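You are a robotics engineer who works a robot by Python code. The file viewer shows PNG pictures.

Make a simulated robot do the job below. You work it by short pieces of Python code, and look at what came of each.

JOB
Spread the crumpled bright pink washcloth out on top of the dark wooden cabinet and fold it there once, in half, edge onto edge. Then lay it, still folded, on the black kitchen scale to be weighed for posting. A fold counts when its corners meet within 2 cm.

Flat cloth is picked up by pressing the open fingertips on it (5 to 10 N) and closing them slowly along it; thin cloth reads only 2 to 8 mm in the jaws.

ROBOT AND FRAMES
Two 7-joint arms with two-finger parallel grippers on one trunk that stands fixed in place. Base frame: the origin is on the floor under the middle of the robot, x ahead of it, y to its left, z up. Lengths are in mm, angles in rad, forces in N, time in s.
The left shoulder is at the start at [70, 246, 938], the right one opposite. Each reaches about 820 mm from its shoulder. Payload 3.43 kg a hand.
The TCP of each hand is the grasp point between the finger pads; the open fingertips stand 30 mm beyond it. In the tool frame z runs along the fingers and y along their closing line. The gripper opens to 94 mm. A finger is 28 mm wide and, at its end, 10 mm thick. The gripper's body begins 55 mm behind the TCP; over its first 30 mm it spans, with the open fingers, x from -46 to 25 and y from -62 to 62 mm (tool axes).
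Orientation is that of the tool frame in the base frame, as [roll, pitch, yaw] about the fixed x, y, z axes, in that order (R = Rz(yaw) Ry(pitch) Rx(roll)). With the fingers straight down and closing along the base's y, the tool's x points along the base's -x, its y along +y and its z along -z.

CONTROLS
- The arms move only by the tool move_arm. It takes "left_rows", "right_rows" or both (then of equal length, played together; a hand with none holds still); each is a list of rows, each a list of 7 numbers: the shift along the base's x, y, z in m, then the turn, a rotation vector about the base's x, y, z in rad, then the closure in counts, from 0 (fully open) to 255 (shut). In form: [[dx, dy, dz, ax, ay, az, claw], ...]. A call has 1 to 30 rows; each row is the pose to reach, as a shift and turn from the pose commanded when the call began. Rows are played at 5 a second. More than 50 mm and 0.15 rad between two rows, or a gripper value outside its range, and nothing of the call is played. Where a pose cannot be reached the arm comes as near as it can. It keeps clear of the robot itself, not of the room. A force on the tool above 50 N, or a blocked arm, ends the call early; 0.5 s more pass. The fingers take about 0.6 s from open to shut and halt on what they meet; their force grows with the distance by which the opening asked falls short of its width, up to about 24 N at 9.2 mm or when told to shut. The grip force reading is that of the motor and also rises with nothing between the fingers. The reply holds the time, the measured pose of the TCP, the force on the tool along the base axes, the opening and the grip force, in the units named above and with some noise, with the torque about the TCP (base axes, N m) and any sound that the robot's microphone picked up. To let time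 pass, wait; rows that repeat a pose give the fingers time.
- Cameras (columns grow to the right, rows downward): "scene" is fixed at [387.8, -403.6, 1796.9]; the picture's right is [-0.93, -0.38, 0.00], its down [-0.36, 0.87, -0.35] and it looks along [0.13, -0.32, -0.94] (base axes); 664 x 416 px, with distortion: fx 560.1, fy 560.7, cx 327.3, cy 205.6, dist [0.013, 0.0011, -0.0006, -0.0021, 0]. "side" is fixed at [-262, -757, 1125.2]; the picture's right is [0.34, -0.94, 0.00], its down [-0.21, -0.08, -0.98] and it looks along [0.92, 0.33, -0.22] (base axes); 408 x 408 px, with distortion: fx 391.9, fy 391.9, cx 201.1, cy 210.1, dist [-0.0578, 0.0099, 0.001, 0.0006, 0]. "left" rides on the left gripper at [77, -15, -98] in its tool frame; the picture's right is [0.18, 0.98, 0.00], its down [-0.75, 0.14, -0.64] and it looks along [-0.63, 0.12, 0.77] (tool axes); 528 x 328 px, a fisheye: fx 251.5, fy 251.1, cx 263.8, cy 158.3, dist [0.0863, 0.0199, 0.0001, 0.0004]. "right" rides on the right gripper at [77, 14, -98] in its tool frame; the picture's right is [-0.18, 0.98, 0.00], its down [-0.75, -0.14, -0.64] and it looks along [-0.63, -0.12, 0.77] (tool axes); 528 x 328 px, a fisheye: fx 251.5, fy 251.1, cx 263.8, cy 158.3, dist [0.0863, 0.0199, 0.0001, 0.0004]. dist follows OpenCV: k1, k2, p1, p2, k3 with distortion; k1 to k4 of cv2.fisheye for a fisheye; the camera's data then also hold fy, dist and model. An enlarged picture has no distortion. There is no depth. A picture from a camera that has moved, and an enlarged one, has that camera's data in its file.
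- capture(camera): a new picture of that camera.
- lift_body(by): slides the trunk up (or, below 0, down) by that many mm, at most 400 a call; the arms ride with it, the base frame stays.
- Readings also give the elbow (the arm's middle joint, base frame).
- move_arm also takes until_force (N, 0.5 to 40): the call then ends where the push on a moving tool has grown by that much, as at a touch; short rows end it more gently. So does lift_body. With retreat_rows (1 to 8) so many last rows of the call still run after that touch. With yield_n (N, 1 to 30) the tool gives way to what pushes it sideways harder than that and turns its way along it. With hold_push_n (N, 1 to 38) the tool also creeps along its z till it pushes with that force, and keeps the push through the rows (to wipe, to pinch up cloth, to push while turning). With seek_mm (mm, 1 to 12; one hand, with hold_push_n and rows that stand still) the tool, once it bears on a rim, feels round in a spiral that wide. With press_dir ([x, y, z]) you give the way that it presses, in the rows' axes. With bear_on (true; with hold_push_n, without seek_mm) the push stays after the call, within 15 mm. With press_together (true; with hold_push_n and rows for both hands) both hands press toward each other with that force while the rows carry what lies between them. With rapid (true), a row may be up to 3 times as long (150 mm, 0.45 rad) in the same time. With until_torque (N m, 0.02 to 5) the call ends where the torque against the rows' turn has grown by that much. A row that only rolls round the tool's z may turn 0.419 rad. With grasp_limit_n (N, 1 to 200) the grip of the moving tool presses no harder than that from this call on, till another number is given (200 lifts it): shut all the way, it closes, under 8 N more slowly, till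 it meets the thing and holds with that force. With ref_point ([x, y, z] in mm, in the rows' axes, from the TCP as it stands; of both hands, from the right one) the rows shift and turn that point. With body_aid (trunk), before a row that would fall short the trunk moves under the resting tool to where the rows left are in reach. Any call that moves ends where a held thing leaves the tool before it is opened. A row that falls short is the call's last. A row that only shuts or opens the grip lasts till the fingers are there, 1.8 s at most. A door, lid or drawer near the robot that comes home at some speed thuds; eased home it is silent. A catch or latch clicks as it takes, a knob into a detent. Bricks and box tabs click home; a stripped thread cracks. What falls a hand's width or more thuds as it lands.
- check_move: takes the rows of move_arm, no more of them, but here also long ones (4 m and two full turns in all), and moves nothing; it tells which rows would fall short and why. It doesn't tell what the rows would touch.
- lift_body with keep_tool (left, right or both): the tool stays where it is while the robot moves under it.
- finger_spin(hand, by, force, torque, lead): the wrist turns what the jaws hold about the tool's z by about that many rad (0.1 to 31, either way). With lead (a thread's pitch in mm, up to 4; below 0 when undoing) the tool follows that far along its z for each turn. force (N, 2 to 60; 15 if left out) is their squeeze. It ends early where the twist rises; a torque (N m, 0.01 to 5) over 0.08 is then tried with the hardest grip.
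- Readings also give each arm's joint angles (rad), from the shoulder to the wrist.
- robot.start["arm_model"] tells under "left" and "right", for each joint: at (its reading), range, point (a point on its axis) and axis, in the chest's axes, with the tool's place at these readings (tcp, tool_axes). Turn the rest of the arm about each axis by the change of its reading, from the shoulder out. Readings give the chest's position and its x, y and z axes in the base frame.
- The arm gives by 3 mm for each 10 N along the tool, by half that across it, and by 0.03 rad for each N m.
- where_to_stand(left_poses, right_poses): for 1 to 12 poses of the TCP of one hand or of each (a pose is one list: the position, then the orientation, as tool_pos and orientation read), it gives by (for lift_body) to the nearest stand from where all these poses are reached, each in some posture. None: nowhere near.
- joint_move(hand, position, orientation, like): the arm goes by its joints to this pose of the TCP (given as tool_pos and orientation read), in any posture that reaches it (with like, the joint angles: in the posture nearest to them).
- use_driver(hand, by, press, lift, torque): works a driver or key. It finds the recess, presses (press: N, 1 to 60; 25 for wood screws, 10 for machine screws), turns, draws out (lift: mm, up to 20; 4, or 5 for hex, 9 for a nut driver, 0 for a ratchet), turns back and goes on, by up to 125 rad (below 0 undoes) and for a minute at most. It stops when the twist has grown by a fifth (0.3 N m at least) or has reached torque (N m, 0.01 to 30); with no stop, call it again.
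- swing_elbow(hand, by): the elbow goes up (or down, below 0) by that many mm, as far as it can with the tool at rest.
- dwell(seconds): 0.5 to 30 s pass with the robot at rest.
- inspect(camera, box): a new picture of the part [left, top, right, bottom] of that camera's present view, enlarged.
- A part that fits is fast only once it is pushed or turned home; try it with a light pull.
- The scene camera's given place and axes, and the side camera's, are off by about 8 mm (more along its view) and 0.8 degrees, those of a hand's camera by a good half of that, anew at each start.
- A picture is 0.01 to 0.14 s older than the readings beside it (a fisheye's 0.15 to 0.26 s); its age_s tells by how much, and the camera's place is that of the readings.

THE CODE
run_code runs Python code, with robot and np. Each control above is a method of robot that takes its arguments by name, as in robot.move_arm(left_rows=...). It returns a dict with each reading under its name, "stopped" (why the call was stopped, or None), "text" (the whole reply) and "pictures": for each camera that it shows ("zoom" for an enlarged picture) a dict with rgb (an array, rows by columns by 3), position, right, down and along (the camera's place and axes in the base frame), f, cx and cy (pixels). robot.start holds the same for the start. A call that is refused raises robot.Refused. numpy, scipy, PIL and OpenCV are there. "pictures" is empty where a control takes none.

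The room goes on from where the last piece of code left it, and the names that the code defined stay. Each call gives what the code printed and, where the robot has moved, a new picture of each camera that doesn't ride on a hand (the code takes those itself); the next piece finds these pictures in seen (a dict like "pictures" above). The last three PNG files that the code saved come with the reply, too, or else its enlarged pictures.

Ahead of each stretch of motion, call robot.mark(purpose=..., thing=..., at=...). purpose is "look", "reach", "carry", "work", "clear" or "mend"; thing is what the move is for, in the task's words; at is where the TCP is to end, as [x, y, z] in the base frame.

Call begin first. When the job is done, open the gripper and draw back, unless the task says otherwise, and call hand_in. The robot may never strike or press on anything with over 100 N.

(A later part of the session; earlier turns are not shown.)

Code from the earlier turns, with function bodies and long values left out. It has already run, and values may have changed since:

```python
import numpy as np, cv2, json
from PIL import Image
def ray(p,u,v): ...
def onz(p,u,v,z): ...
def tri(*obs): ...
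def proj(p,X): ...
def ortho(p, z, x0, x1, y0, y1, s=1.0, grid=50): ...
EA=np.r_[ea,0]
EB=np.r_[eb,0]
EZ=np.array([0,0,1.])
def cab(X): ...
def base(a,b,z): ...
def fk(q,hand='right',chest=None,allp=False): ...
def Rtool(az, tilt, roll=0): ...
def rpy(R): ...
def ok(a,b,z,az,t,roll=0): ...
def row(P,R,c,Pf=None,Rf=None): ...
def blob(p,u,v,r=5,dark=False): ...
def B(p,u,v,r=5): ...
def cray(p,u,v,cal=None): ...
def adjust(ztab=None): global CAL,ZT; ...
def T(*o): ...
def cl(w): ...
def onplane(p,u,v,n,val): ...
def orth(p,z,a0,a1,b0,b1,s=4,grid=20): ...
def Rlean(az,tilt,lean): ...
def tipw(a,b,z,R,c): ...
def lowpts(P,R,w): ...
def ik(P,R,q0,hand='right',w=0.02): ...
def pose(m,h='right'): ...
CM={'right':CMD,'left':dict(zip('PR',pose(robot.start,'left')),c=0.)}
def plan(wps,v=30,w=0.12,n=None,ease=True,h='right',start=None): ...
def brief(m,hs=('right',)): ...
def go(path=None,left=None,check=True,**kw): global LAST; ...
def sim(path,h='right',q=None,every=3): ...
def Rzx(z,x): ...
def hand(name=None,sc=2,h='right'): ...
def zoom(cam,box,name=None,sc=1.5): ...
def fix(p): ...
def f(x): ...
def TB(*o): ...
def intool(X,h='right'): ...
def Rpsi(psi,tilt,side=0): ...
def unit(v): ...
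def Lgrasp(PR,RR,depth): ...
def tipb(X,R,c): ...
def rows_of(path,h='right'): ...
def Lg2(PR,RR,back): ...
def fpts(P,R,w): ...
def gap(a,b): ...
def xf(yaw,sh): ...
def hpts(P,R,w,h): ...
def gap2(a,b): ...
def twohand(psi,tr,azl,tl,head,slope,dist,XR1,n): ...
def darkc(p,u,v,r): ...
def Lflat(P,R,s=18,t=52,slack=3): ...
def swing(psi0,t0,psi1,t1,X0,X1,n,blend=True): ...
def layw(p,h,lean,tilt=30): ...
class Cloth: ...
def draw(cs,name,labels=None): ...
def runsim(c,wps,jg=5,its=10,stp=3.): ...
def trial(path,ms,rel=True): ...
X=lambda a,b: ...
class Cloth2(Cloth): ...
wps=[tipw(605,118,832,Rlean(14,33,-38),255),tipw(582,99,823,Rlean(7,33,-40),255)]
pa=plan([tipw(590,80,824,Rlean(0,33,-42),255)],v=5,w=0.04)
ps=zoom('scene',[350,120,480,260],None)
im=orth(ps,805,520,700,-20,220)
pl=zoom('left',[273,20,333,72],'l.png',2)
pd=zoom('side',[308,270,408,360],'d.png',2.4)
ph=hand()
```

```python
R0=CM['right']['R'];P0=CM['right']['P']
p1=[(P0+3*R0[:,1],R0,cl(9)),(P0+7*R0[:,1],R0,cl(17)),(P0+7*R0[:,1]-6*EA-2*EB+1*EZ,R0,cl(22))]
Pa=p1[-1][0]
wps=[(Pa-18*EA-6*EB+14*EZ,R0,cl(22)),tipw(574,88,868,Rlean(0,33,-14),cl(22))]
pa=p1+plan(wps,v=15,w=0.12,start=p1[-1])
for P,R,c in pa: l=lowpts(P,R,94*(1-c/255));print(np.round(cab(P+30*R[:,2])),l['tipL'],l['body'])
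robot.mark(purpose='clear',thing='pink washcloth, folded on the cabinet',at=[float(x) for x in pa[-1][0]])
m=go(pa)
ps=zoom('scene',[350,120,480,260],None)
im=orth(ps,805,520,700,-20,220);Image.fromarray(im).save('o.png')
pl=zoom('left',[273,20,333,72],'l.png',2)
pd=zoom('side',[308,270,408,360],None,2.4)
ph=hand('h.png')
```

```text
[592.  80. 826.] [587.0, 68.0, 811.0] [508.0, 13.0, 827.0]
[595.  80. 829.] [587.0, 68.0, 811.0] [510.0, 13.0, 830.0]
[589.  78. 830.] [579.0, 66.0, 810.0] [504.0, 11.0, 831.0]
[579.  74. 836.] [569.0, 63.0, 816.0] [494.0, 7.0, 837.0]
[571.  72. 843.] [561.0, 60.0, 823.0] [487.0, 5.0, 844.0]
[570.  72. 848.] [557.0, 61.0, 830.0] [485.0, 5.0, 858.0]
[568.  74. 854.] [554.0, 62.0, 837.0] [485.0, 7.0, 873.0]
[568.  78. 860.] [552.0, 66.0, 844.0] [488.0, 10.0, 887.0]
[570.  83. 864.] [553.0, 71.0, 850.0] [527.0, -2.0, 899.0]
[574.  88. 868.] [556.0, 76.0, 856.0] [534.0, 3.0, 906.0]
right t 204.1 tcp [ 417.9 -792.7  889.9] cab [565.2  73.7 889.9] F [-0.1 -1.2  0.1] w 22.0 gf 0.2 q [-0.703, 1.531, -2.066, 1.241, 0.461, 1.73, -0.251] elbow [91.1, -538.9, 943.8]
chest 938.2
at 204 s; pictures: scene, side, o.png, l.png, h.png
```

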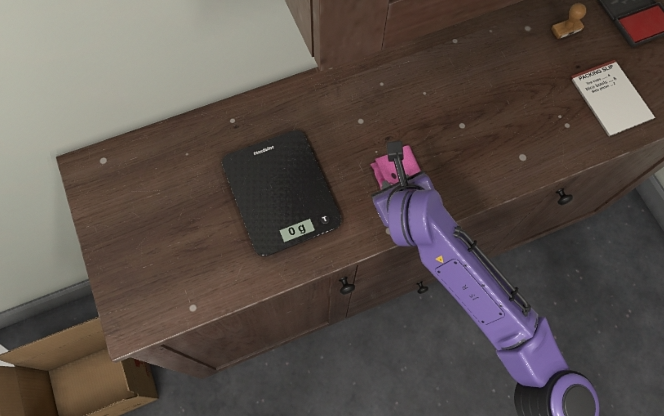

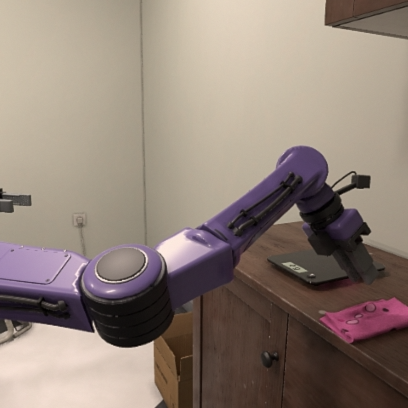

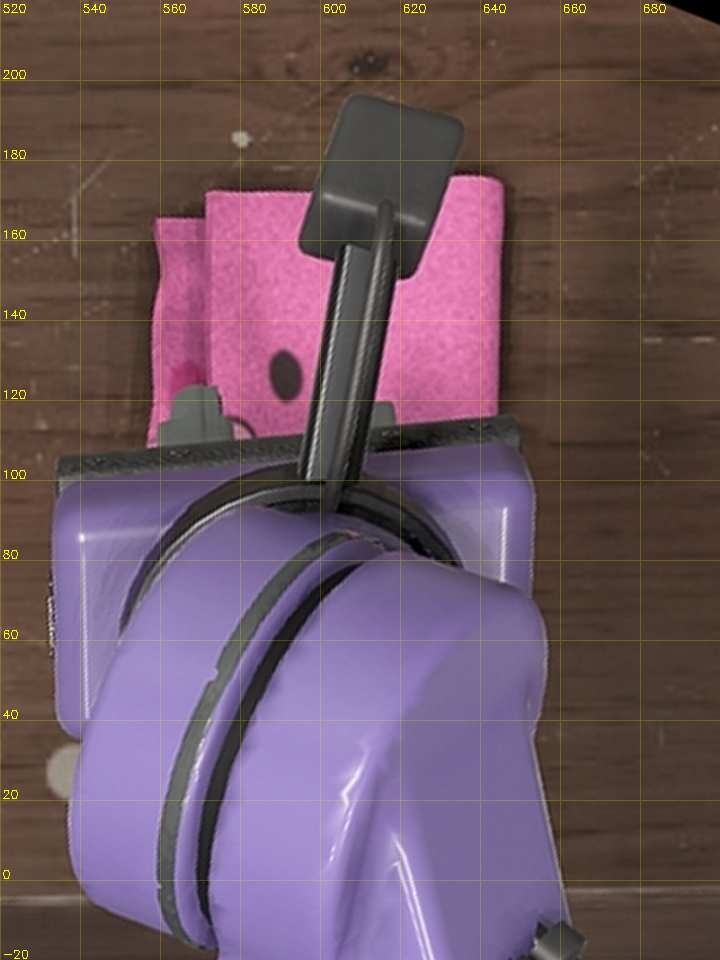

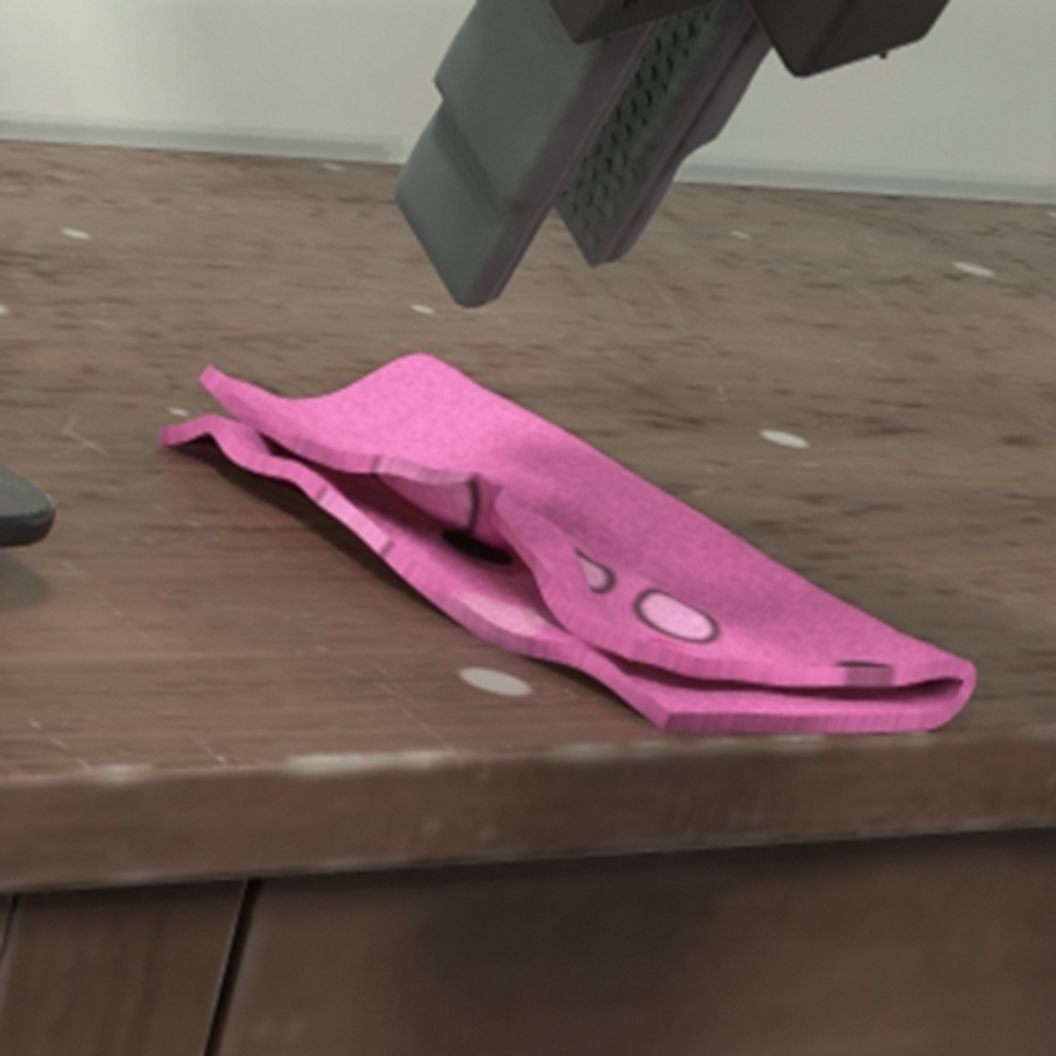

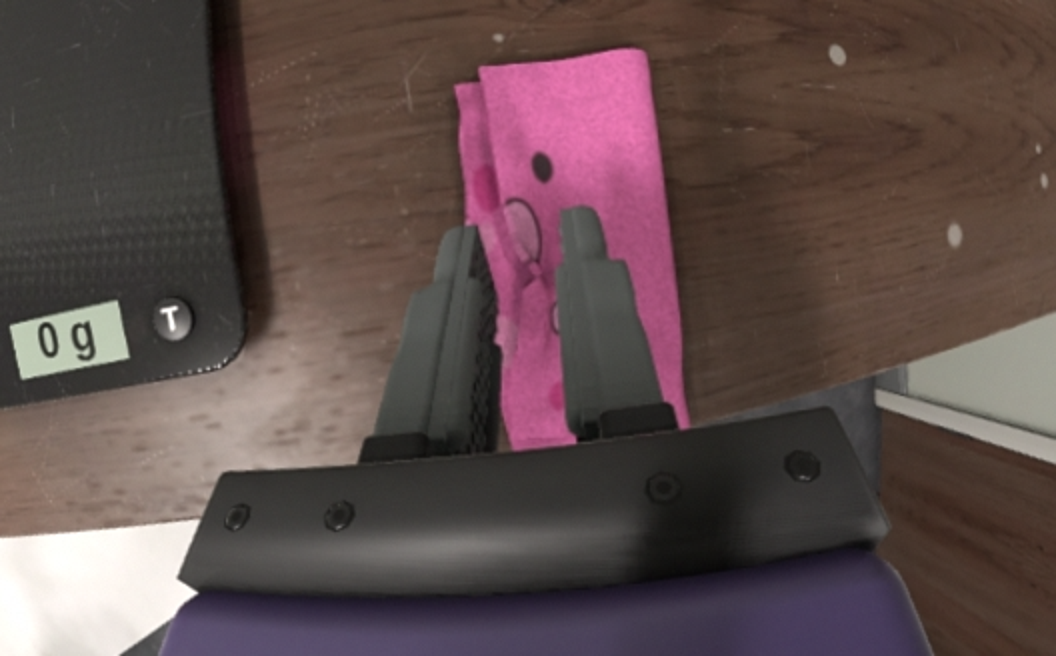

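```python
pd=zoom('side',[312,290,372,350],'d.png',2.4)
pd2=zoom('side',[348,280,408,340],'d2.png',2.4)
pz=zoom('right',[215,10,335,100],'z.png',1.8)
```

```text
at 204 s; pictures: d.png, d2.png, z.png
```

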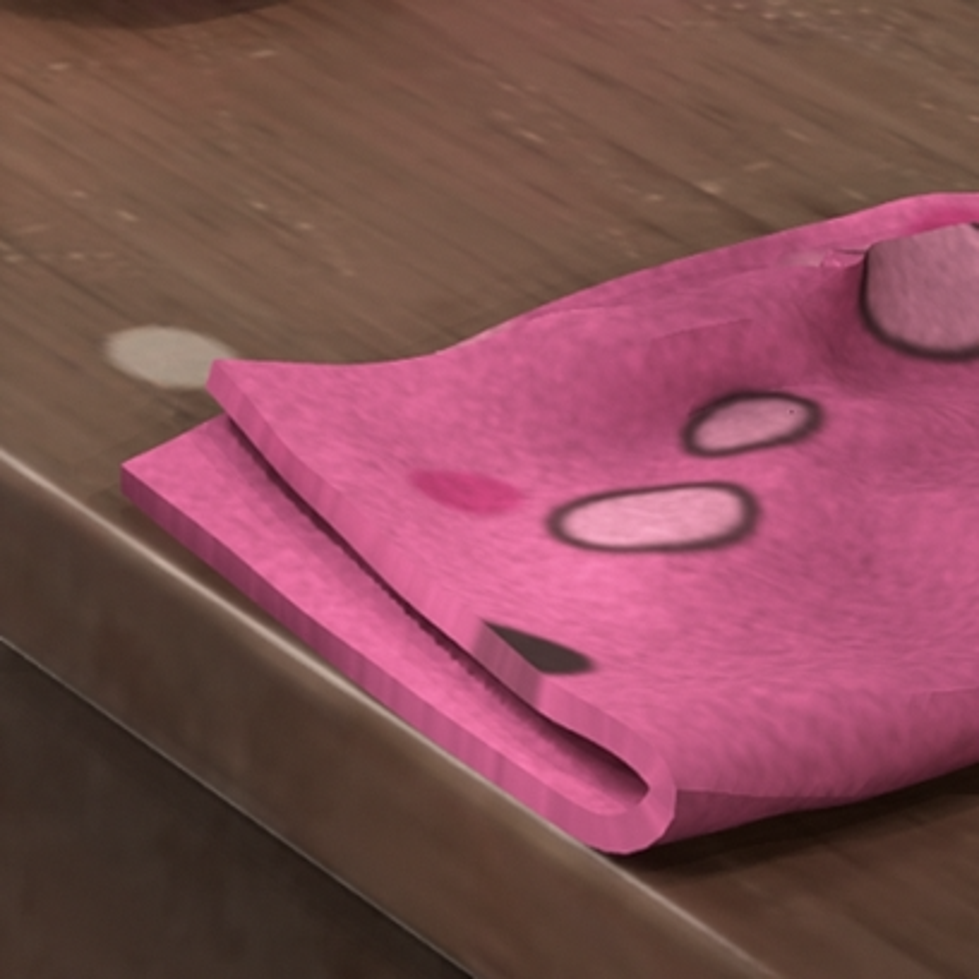

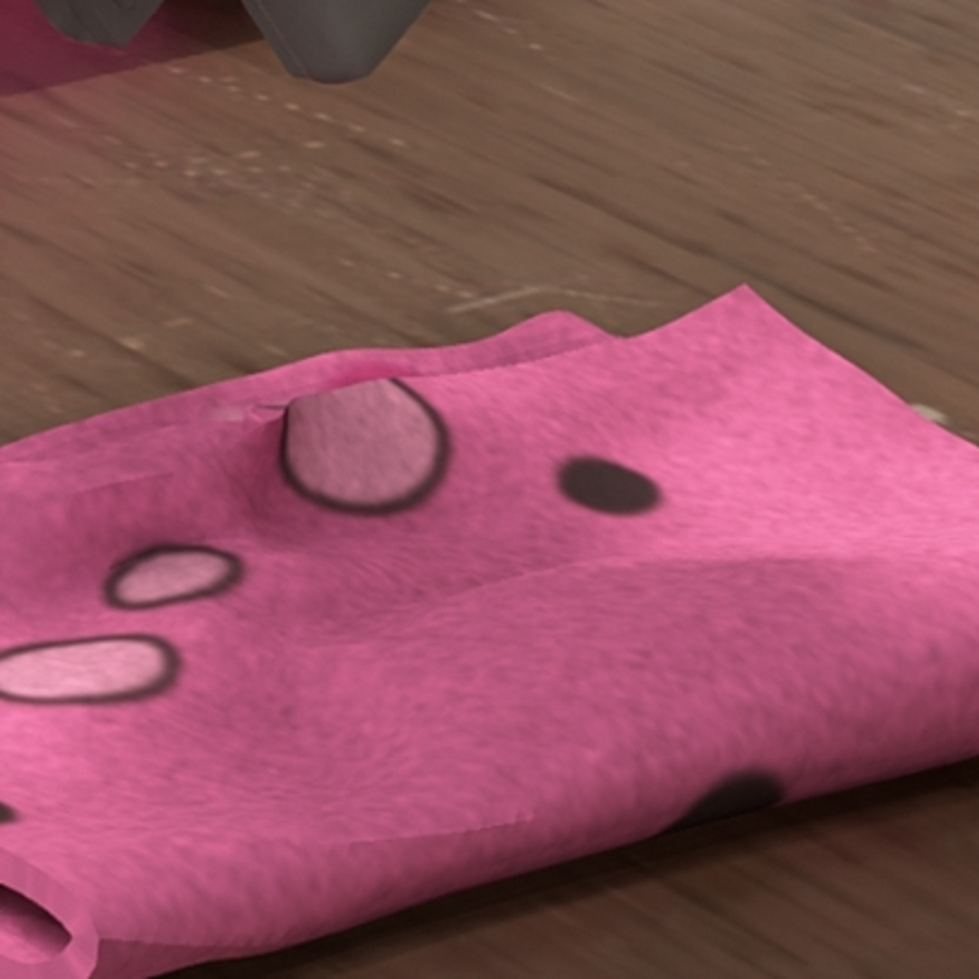

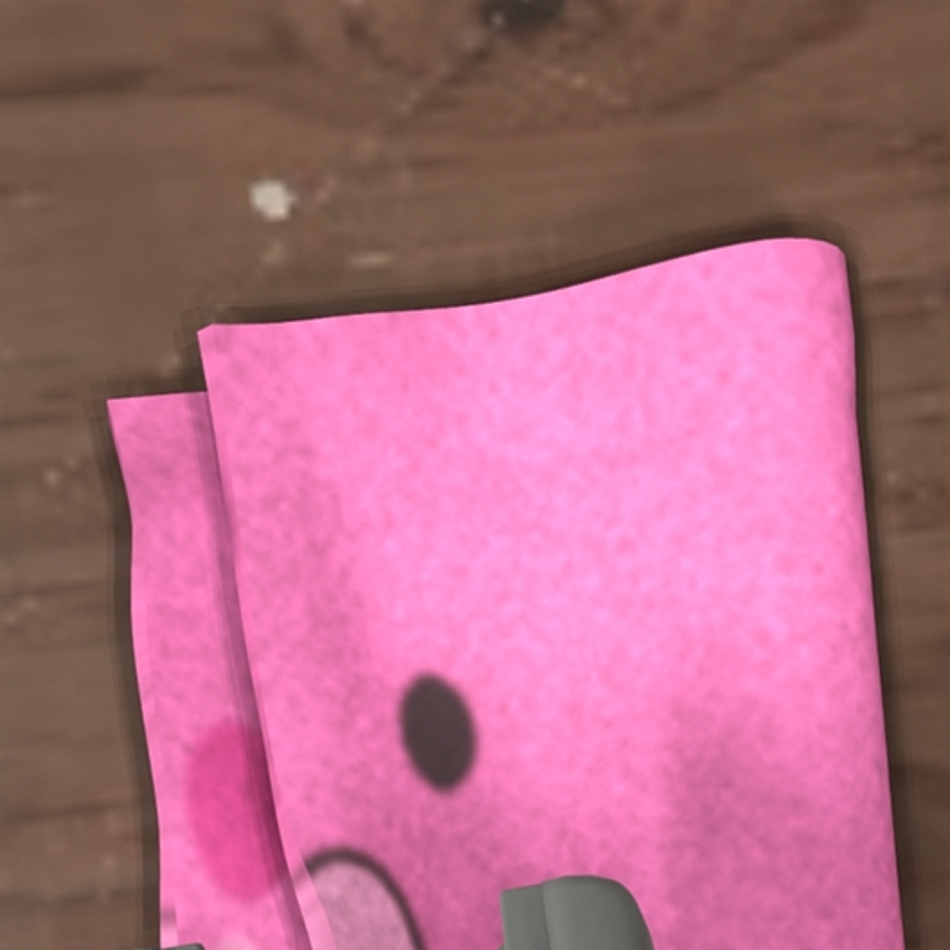

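```python
a=T((pd,122/2.4,466/2.4),(pl,669/2,713/2));b=T((pd,216/2.4,360/2.4),(pl,582/2,612/2));print('near',a,b,np.round(b[0]-a[0],1),np.linalg.norm(b[0]-a[0]))
a=T((pz,107/1.8,401/1.8),(pl,162/2,430/2));b=T((pz,211/1.8,324/1.8),(pl,209/2,365/2));print('far',a,b,np.round(b[0]-a[0],1),np.linalg.norm(b[0]-a[0]))
X=lambda a,b:proj(fix(ps),base(a,b,805)[None])[0]
print('far top scene+side',T((pd2,745/2.4,284/2.4),(ps,*X(572.5,172.5))),'bottom',onplane(ps,*X(558.7,165.7),'z',801))
print('apex near',T((pd,677/2.4,797/2.4),(pl,976/2,680/2)))
```

```text
near (array([559.9,   4.6, 797.7]), [0.8, 0.8]) (array([552.2,  24.7, 805.7]), [2.6, 2.6]) [-7.7 20.1  8. ] 22.96301373948984
far (array([560.5, 170.7, 794.4]), [0.0, 0.0]) (array([572.2, 173.3, 806.7]), [0.4, 0.4]) [11.7  2.6 12.3] 17.173817280965896
far top scene+side (array([571. , 170.1, 811.3]), [0.2, 0.2]) bottom [559.7 167.3 801. ]
apex near (array([640.6,   1.4, 803.9]), [1.0, 1.0])
at 204 s; pictures: none, as the robot has not moved
```

```python
pl=zoom('left',[295,42,335,72],None,2)
im=cv2.resize(pl['rgb'],None,fx=2,fy=2,interpolation=cv2.INTER_CUBIC)
for z in range(802,820,2):
    Xc=onplane(pd,216/2.4,360/2.4,'z',z);uv=proj(fix(pl),base(Xc[0],Xc[1],z-3.6)[None])[0]*2
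    print(z,np.round(Xc,1),np.round(uv));cv2.circle(im,(int(uv[0]),int(uv[1])),2,(0,255,0),-1)
Xc=onplane(pd,122/2.4,466/2.4,'z',800.8);print(Xc,proj(fix(pl),base(Xc[0],Xc[1],800.8-3.6)[None])[0]*2)
Image.fromarray(im).save('l.png')
```

```text
802 [550.3  25.6 802. ] [380. 454.]
804 [553.3  22.8 804. ] [403. 449.]
806 [556.3  20.  806. ] [427. 443.]
808 [559.3  17.2 808. ] [451. 438.]
810 [562.2  14.5 810. ] [474. 432.]
812 [565.2  11.7 812. ] [498. 427.]
814 [568.2   8.9 814. ] [522. 421.]
816 [571.1   6.1 816. ] [546. 415.]
818 [574.1   3.3 818. ] [571. 410.]
[563.2   1.8 800.8] [506.07365606 506.08131818]
at 204 s; pictures: l.png
```

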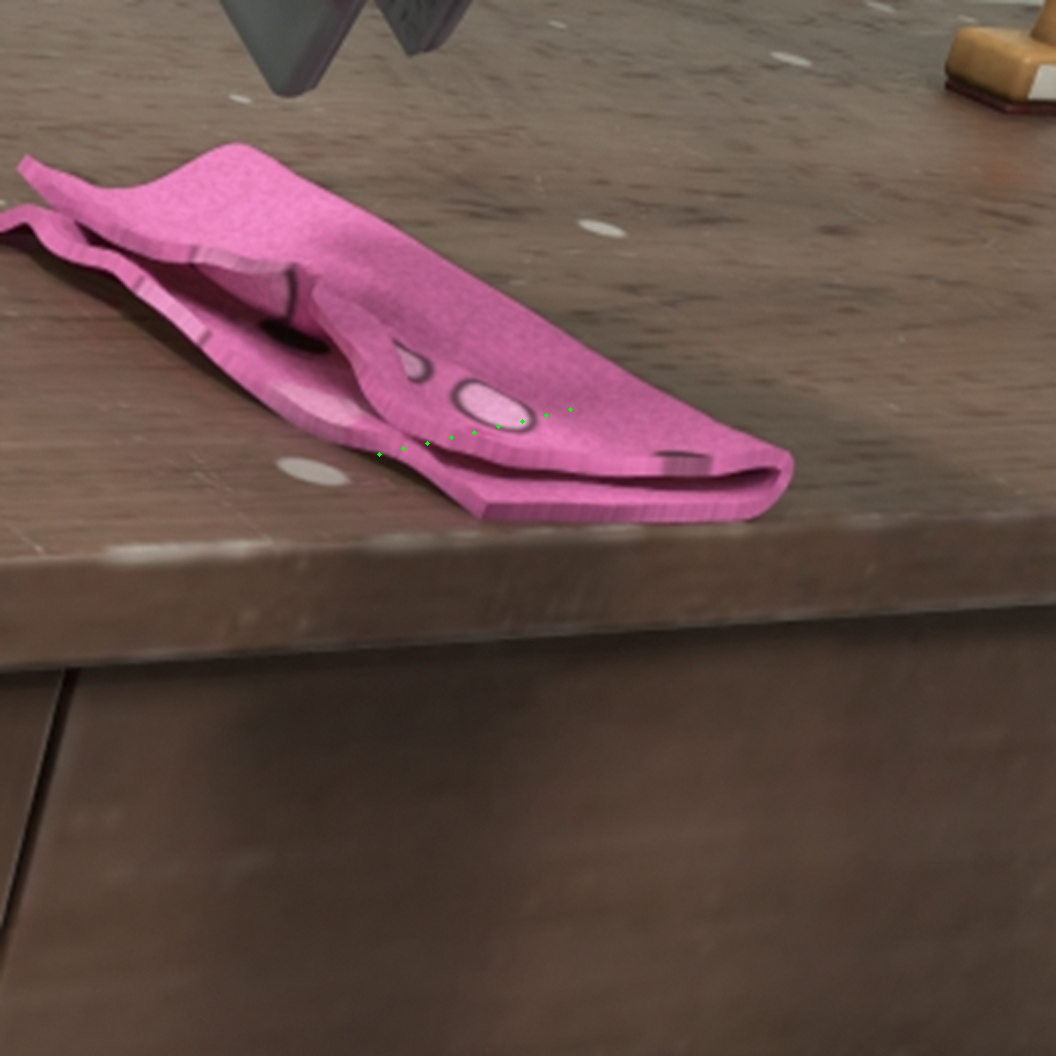

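```python
print('hem peak',T((pd,830/2.4,258/2.4),(ph,535/2,268/2)),T((pd,830/2.4,258/2.4),(pl,318/2,280/2)))
print('ring edge',T((pd2,392/2.4,377/2.4),(pl,194/2,247/2)))
print('small ring',T((pd,752/2.4,423/2.4),(pl,412/2,362/2)))
q=np.array(LAST['right_joint angles'])
for roll in (90,-90):
    print('roll',roll)
    st=tipw(600,55,850,Rtool(0,30),cl(40))
    pa=plan([tipw(600,-10,860,Rtool(0,55,roll*0.6),cl(40)),tipw(597,-45,815,Rtool(0,75,roll),cl(38)),tipw(597,-8,802,Rtool(0,75,roll),cl(38))],start=st,v=30,w=.14)
    q1=ik(st[0],st[1],q,'right')[0];q2=sim(pa,q=q1,every=4)
    pb=plan([tipw(580,20,900,Rtool(0,68,roll),255),tipw(385,170,900,Rtool(0,60,roll),255),tipw(383,135,828,Rtool(0,56,roll),255)],start=pa[-1],v=35)
    sim(pb,q=q2,every=4); print(lowpts(*pb[-1][:2],4), np.round([pb[-1][1][:,0]@e for e in (EA,EB,EZ)],2))
```

```text
hem peak (array([579.6,  85. , 815.8]), [1.2, 1.2]) (array([578.2,  84.3, 813.1]), [2.1, 2.1])
ring edge (array([571. , 114.4, 808.9]), [1.5, 1.5])
small ring (array([589.4,  62.9, 804. ]), [1.6, 1.6])
roll 90
0 [ 364. -787.  876.] [-0.63  1.3  -1.93  1.33  0.51  1.81 -0.27] dq 0.09 e 0.0 elbow [  50. -533.  893.]
4 [ 338. -760.  877.] [-0.61  1.03 -1.83  1.68  0.45  1.7   0.26] dq 0.15 e 0.0 elbow [   6. -509.  832.]
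8 [ 310. -731.  872.] [-0.63  0.75 -1.81  1.99  0.4   1.43  0.93] dq 0.15 e 0.0 elbow [ -38. -464.  779.]
12 [ 292. -709.  824.] [-0.69  0.43 -1.92  2.15  0.37  0.91  1.6 ] dq 0.17 e 0.0 elbow [ -80. -394.  739.]
14 [ 318. -735.  810.] [-0.65  0.53 -2.    2.02  0.33  0.82  1.69] dq 0.09 e 0.0 elbow [ -62. -415.  743.]
0 [ 322. -738.  839.] [-0.63  0.59 -1.95  2.02  0.34  0.96  1.63] dq 0.13 e 0.0 elbow [ -52. -431.  751.]
4 [ 377. -745.  912.] [-0.57  0.94 -1.94  1.87  0.32  1.29  1.62] dq 0.08 e 0.0 elbow [  -0. -497.  808.]
8 [ 557. -725.  915.] [-0.74  1.64 -2.27  1.39  0.53  1.05  2.2 ] dq 0.19 e 0.0 elbow [ 114. -534.  958.]
12 [ 584. -703.  873.] [-0.85  1.77 -2.33  1.33  0.65  1.01  2.31] dq 0.08 e 0.0 elbow [ 143. -526.  976.]
13 [ 574. -692.  845.] [-0.86  1.72 -2.35  1.41  0.59  1.03  2.37] dq 0.08 e 0.0 elbow [ 132. -530.  965.]
{'tipL': [369.0, 136.0, 830.0], 'tipR': [369.0, 128.0, 818.0], 'body': [358.0, 30.0, 824.0], 'cam': [438.0, 21.0, 861.0]} [1. 0. 0.]
roll -90
0 [ 364. -787.  876.] [-0.63  1.31 -1.93  1.34  0.47  1.82 -0.42] dq 0.09 e 0.0 elbow [  50. -533.  894.]
4 [ 338. -760.  877.] [-0.63  1.04 -1.86  1.71  0.33  1.72 -0.77] dq 0.1 e 0.0 elbow [   6. -511.  837.]
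8 [ 310. -731.  872.] [-0.65  0.75 -1.82  2.    0.35  1.44 -1.19] dq 0.09 e 0.0 elbow [ -39. -466.  783.]
12 [ 292. -709.  824.] [-0.72  0.45 -1.93  2.16  0.35  0.89 -1.45] dq 0.14 e 0.0 elbow [ -86. -397.  745.]
14 [ 318. -735.  810.] [-0.68  0.54 -2.    2.02  0.33  0.81 -1.41] dq 0.09 e 0.0 elbow [ -68. -419.  750.]
0 [ 322. -738.  839.] [-0.66  0.6  -1.95  2.02  0.35  0.94 -1.47] dq 0.13 e 0.0 elbow [ -58. -434.  757.]
4 [ 377. -745.  912.] [-0.61  0.95 -1.93  1.87  0.33  1.27 -1.49] dq 0.08 e 0.0 elbow [  -4. -498.  813.]
8 [ 557. -725.  915.] [-0.77  1.64 -2.24  1.39  0.53  1.05 -0.94] dq 0.19 e 0.0 elbow [ 114. -534.  958.]
12 [ 584. -703.  873.] [-0.87  1.76 -2.3   1.33  0.64  1.02 -0.83] dq 0.08 e 0.0 elbow [ 143. -526.  974.]
13 [ 574. -692.  845.] [-0.89  1.71 -2.31  1.41  0.58  1.03 -0.78] dq 0.08 e 0.0 elbow [ 132. -530.  964.]
{'tipL': [397.0, 128.0, 818.0], 'tipR': [397.0, 136.0, 830.0], 'body': [408.0, 30.0, 824.0], 'cam': [328.0, 37.0, 885.0]} [-1.  0.  0.]
at 204 s; pictures: none, as the robot has not moved
```

```python
Rs=Rtool(0,30)
pa=plan([tipw(598,93,838,Rlean(0,31,-4),cl(16)),tipw(600,94,820,Rs,cl(16)),tipw(586,94,817,Rs,cl(16))],v=11,w=0.1)
for P,R,c in pa: l=lowpts(P,R,16);print(l['tipL'],l['tipR'])
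robot.mark(purpose='reach',thing='folded pink washcloth: smooth its edge and set the fingertips on it',at=[float(x) for x in tipw(585,94,813,Rs,0)[0]])
m=go(pa)
m=go([tipw(585,94,z,Rs,cl(16)) for z in (815,813,811,809,807,805)],until_force=2)
P,R=pose(m,'right'); print(cab(P+30*R[:,2]),lowpts(P,R,16))
pl=zoom('left',[278,25,333,72],'l.png',2)
pd=zoom('side',[312,275,402,365],'d.png',2.4)
ph=hand('h.png')
```

```text
[564.0, 77.0, 852.0] [590.0, 77.0, 858.0]
[570.0, 78.0, 847.0] [596.0, 79.0, 852.0]
[576.0, 80.0, 840.0] [602.0, 80.0, 844.0]
[580.0, 81.0, 833.0] [606.0, 81.0, 835.0]
[582.0, 82.0, 823.0] [608.0, 82.0, 824.0]
[592.0, 82.0, 814.0] [608.0, 82.0, 814.0]
[588.0, 82.0, 811.0] [604.0, 82.0, 811.0]
[578.0, 82.0, 810.0] [594.0, 82.0, 810.0]
right t 206.2 tcp [ 409.6 -811.9  838.7] cab [584.6  81.6 838.7] F [-0.3  0.   0.7] w 16.1 gf 0.0 q [-0.689, 1.489, -2.128, 1.096, 0.775, 1.557, -0.237] elbow [82.5, -538.2, 928.3]
chest 938.2 
right t 207.6 tcp [ 409.3 -811.2  837.1] cab [584.3  80.9 837.1] F [ 0.5 -0.2  2.3] w 16.1 gf 0.0 q [-0.691, 1.485, -2.133, 1.098, 0.78, 1.548, -0.23] elbow [78.5, -534.4, 931.3]
chest 938.2 ["stopped in row 5 (right hand): the force on the tool changed by as much as was asked; the commanded pose now lies on the row's line, as far along as the tool got"]
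[584.3  96.1 811.2] {'tipL': [566.0, 84.0, 804.0], 'tipR': [592.0, 84.0, 804.0], 'body': [555.0, 13.0, 861.0], 'cam': [576.0, 86.0, 936.0]}
at 208 s; pictures: scene, side, l.png, d.png, h.png
```

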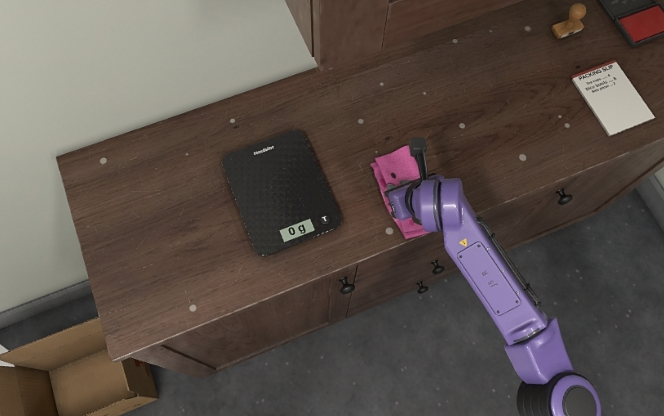

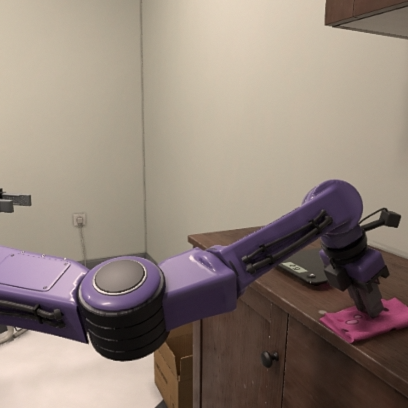

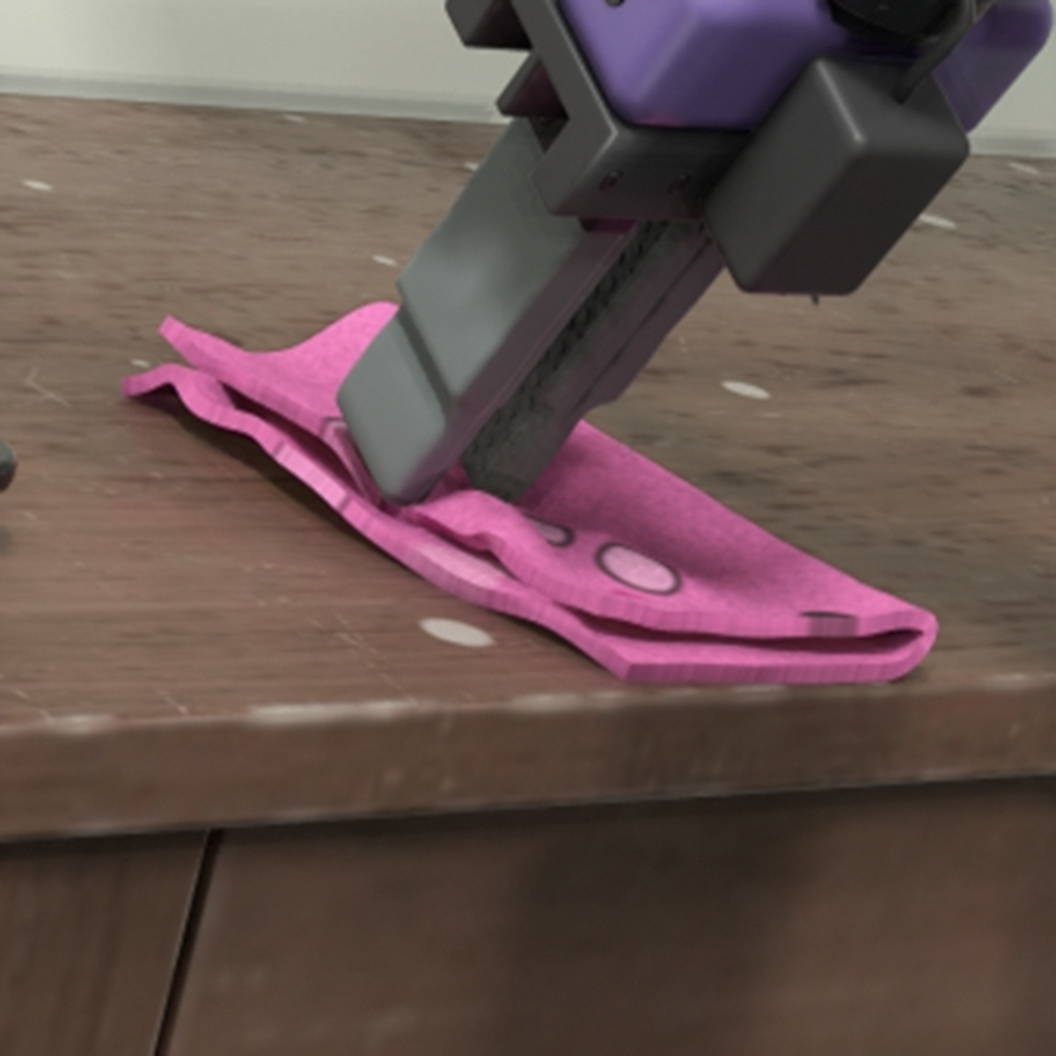

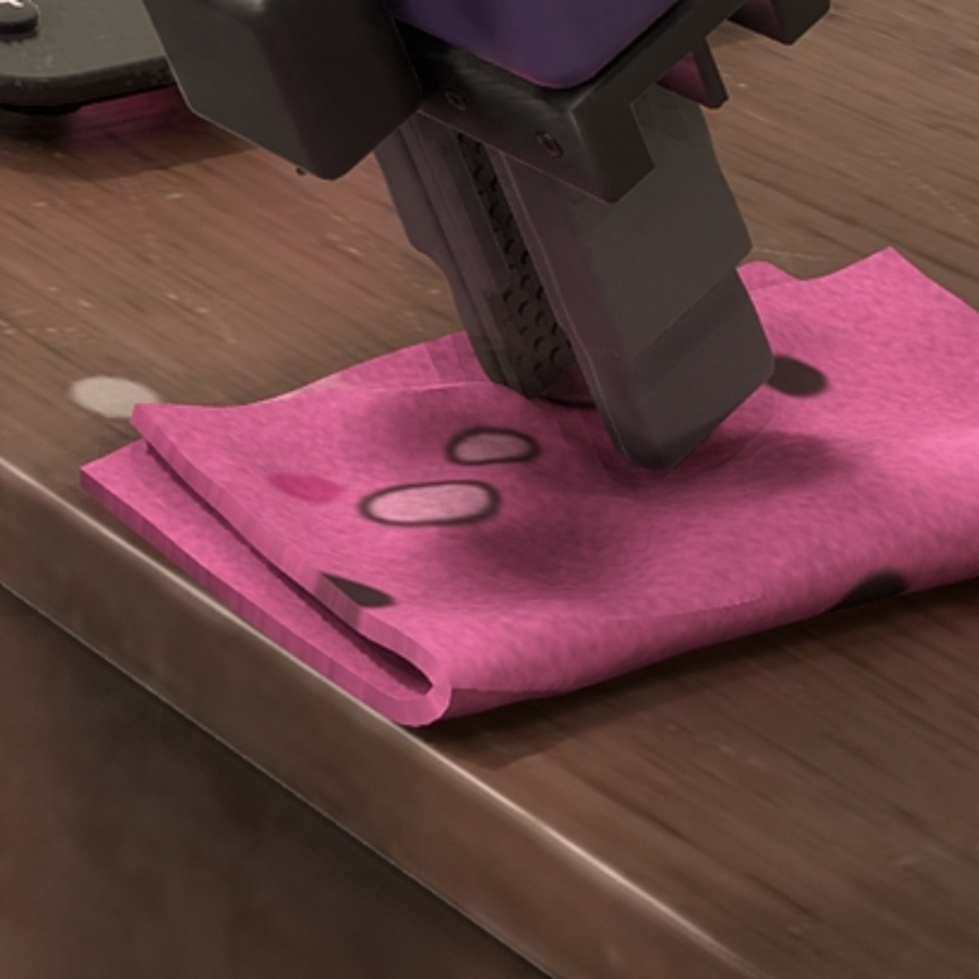

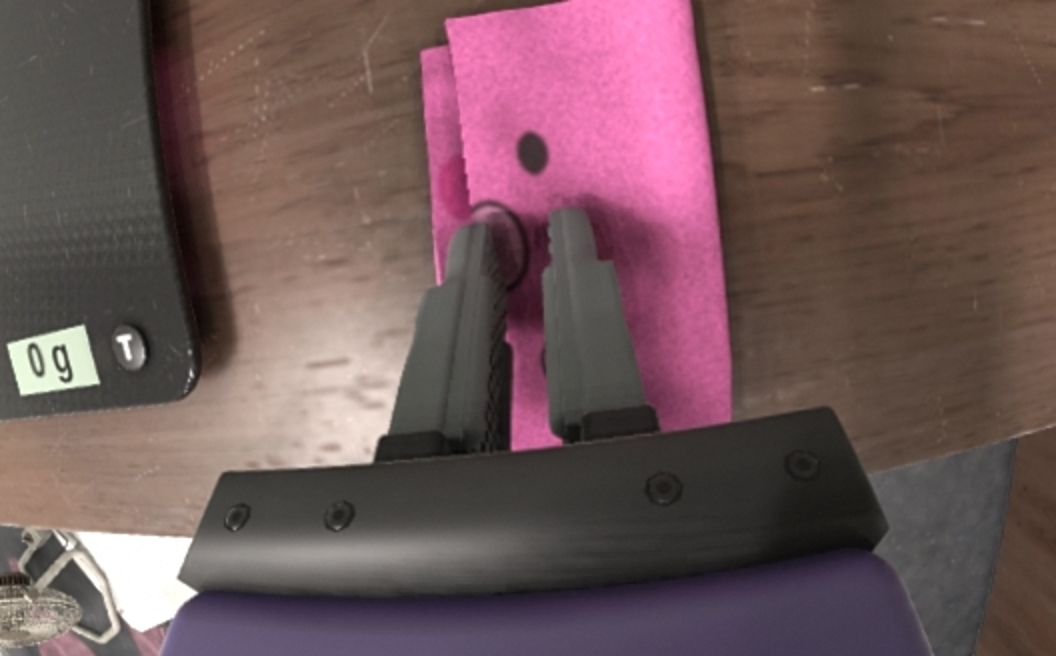

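```python
P0=CM['right']['P'].copy();Rs=CM['right']['R']
robot.mark(purpose='work',thing='folded pink washcloth: slide its near end over the front edge to grip it',at=[float(x) for x in P0-28*EB])
m=go([(P0-d*EB-d/4*EA,Rs,cl(16)) for d in (2.5,5.5,8)],hold_push_n=2,press_dir=[0,0,-1])
P,R=pose(m,'right'); print(cab(P+30*R[:,2]))
pl=zoom('left',[278,25,333,72],'l.png',2)
pd=zoom('side',[312,275,402,365],'d.png',2.4)
ph=hand('h.png')
```

```text
right t 208.7 tcp [ 404.7 -804.5  837.3] cab [582.9  72.9 837.3] F [ 0.8 -0.1  1.6] w 16.1 gf 0.0 q [-0.686, 1.449, -2.107, 1.155, 0.731, 1.583, -0.227] elbow [75.4, -538.3, 923.4]
chest 938.2 
[582.9  88.1 811.4]
at 209 s; pictures: scene, side, l.png, d.png, h.png
```

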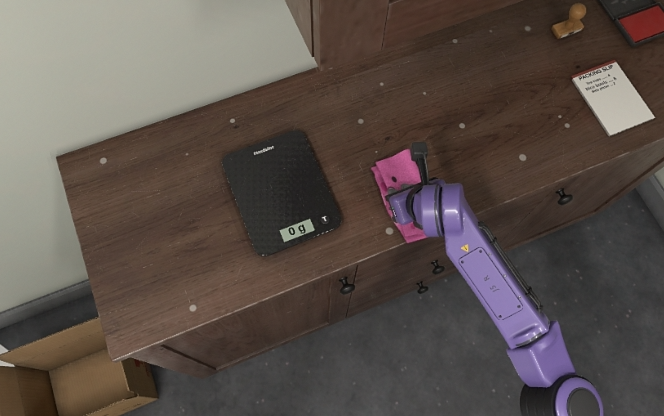

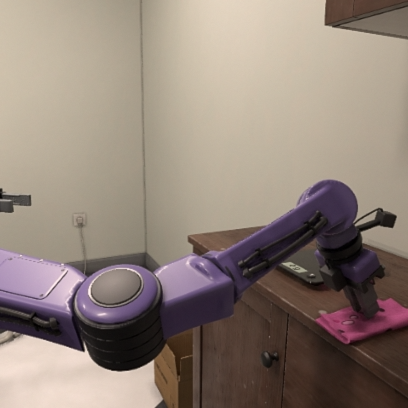

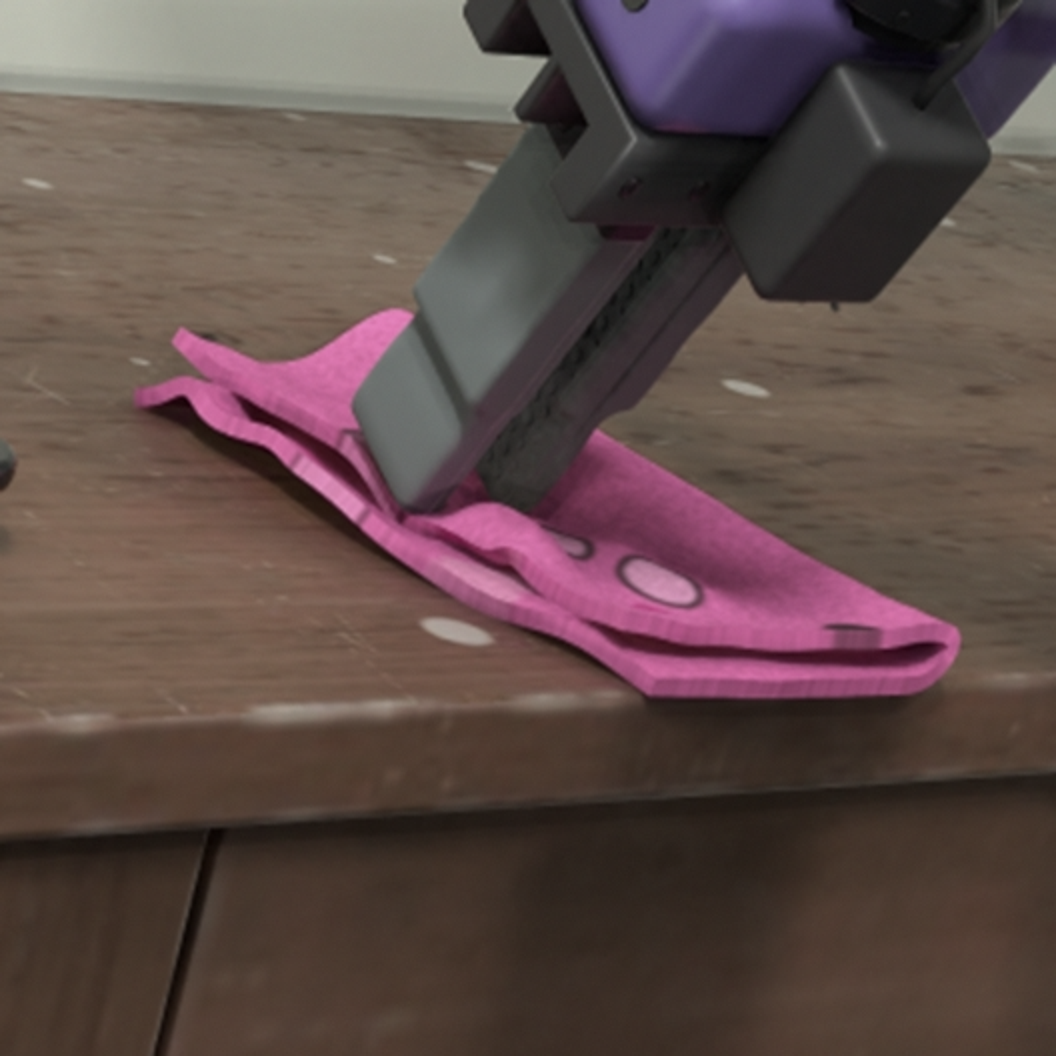

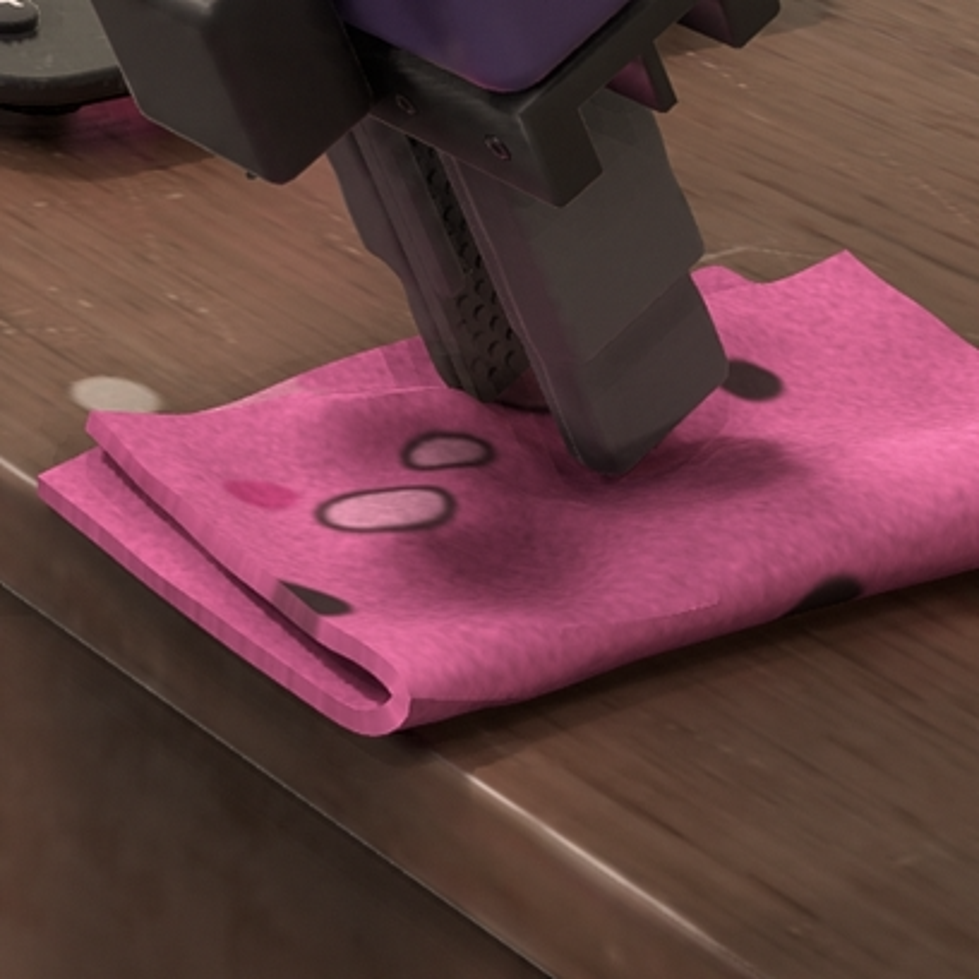

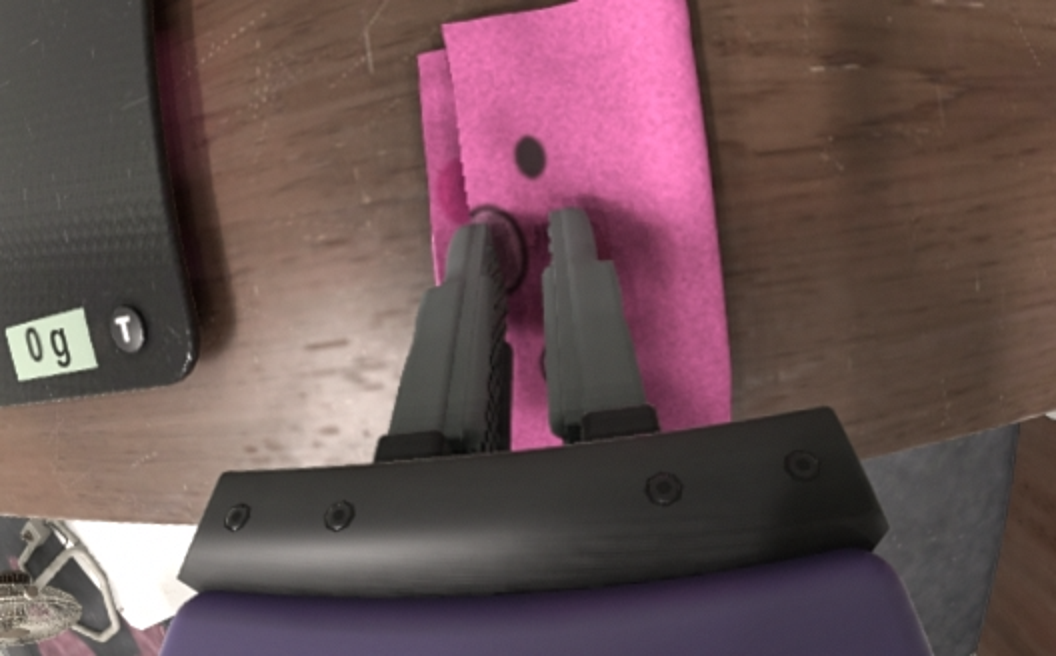

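```python
P0=CM['right']['P'].copy();Rs=CM['right']['R']
m=go([(P0-d*EB,Rs,cl(16)) for d in (3,8,14,20,24,26)],hold_push_n=2,press_dir=[0,0,-1])
wps=[tipw(584,56,842,Rtool(0,33,-5),cl(20)),tipw(591,-8,868,Rtool(0,52,-44),cl(32)),tipw(597,-58,843,Rtool(0,70,-80),cl(40)),tipw(597,-52,808,Rtool(0,76,-90),cl(40))]
pa=plan(wps,v=26,w=0.135);print(len(pa))
for P,R,c in pa: l=lowpts(P,R,94*(1-c/255));print(l['tipL'],l['tipR'],l['body'])
robot.mark(purpose='reach',thing='folded pink washcloth: its overhanging near end',at=[float(x) for x in tipw(597,-8,801,Rtool(0,76,-90),0)[0]])
m=go(pa)
ps=zoom('scene',[350,130,480,270],None)
im=orth(ps,803,520,700,-60,180);Image.fromarray(im).save('o.png')
pl=zoom('left',[288,35,358,90],'l.png',2)
pd=zoom('side',[290,290,380,380],None,2.4)
ph=hand('h.png')
```

```text
right t 210.5 tcp [ 386.3 -785.5  837.6] cab [582.9  46.5 837.6] F [ 0.1 -0.2  0.9] w 16.1 gf 0.0 q [-0.695, 1.335, -2.016, 1.319, 0.604, 1.688, -0.236] elbow [52.5, -535.9, 900.4]
chest 938.2 
15
[565.0, 46.0, 825.0] [593.0, 47.0, 825.0] [556.0, -26.0, 880.0]
[566.0, 41.0, 835.0] [596.0, 44.0, 837.0] [560.0, -34.0, 887.0]
[568.0, 33.0, 839.0] [600.0, 38.0, 844.0] [565.0, -45.0, 887.0]
[571.0, 22.0, 842.0] [603.0, 30.0, 850.0] [572.0, -58.0, 887.0]
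[574.0, 8.0, 845.0] [606.0, 19.0, 856.0] [579.0, -73.0, 885.0]
[577.0, -6.0, 846.0] [609.0, 8.0, 862.0] [549.0, -87.0, 882.0]
[580.0, -19.0, 846.0] [611.0, -2.0, 867.0] [558.0, -105.0, 876.0]
[584.0, -31.0, 845.0] [613.0, -12.0, 870.0] [568.0, -119.0, 868.0]
[590.0, -43.0, 841.0] [615.0, -24.0, 872.0] [576.0, -133.0, 858.0]
[594.0, -55.0, 836.0] [616.0, -36.0, 871.0] [586.0, -146.0, 846.0]
[599.0, -64.0, 828.0] [616.0, -45.0, 868.0] [595.0, -156.0, 834.0]
[603.0, -69.0, 820.0] [616.0, -51.0, 864.0] [604.0, -160.0, 821.0]
[606.0, -69.0, 812.0] [614.0, -52.0, 859.0] [611.0, -160.0, 809.0]
[609.0, -65.0, 797.0] [613.0, -50.0, 845.0] [617.0, -156.0, 790.0]
[611.0, -59.0, 779.0] [611.0, -47.0, 827.0] [622.0, -150.0, 768.0]
right t 214.3 tcp [ 289.4 -703.   815. ] cab [594.9 -80.2 815. ] F [-1.1  0.1 -1.3] w 39.9 gf 0.0 q [-0.824, 0.429, -1.944, 2.192, 0.316, 0.784, -1.328] elbow [-104.3, -391.2, 760.6]
chest 938.4
at 214 s; pictures: scene, side, o.png, l.png, h.png
```

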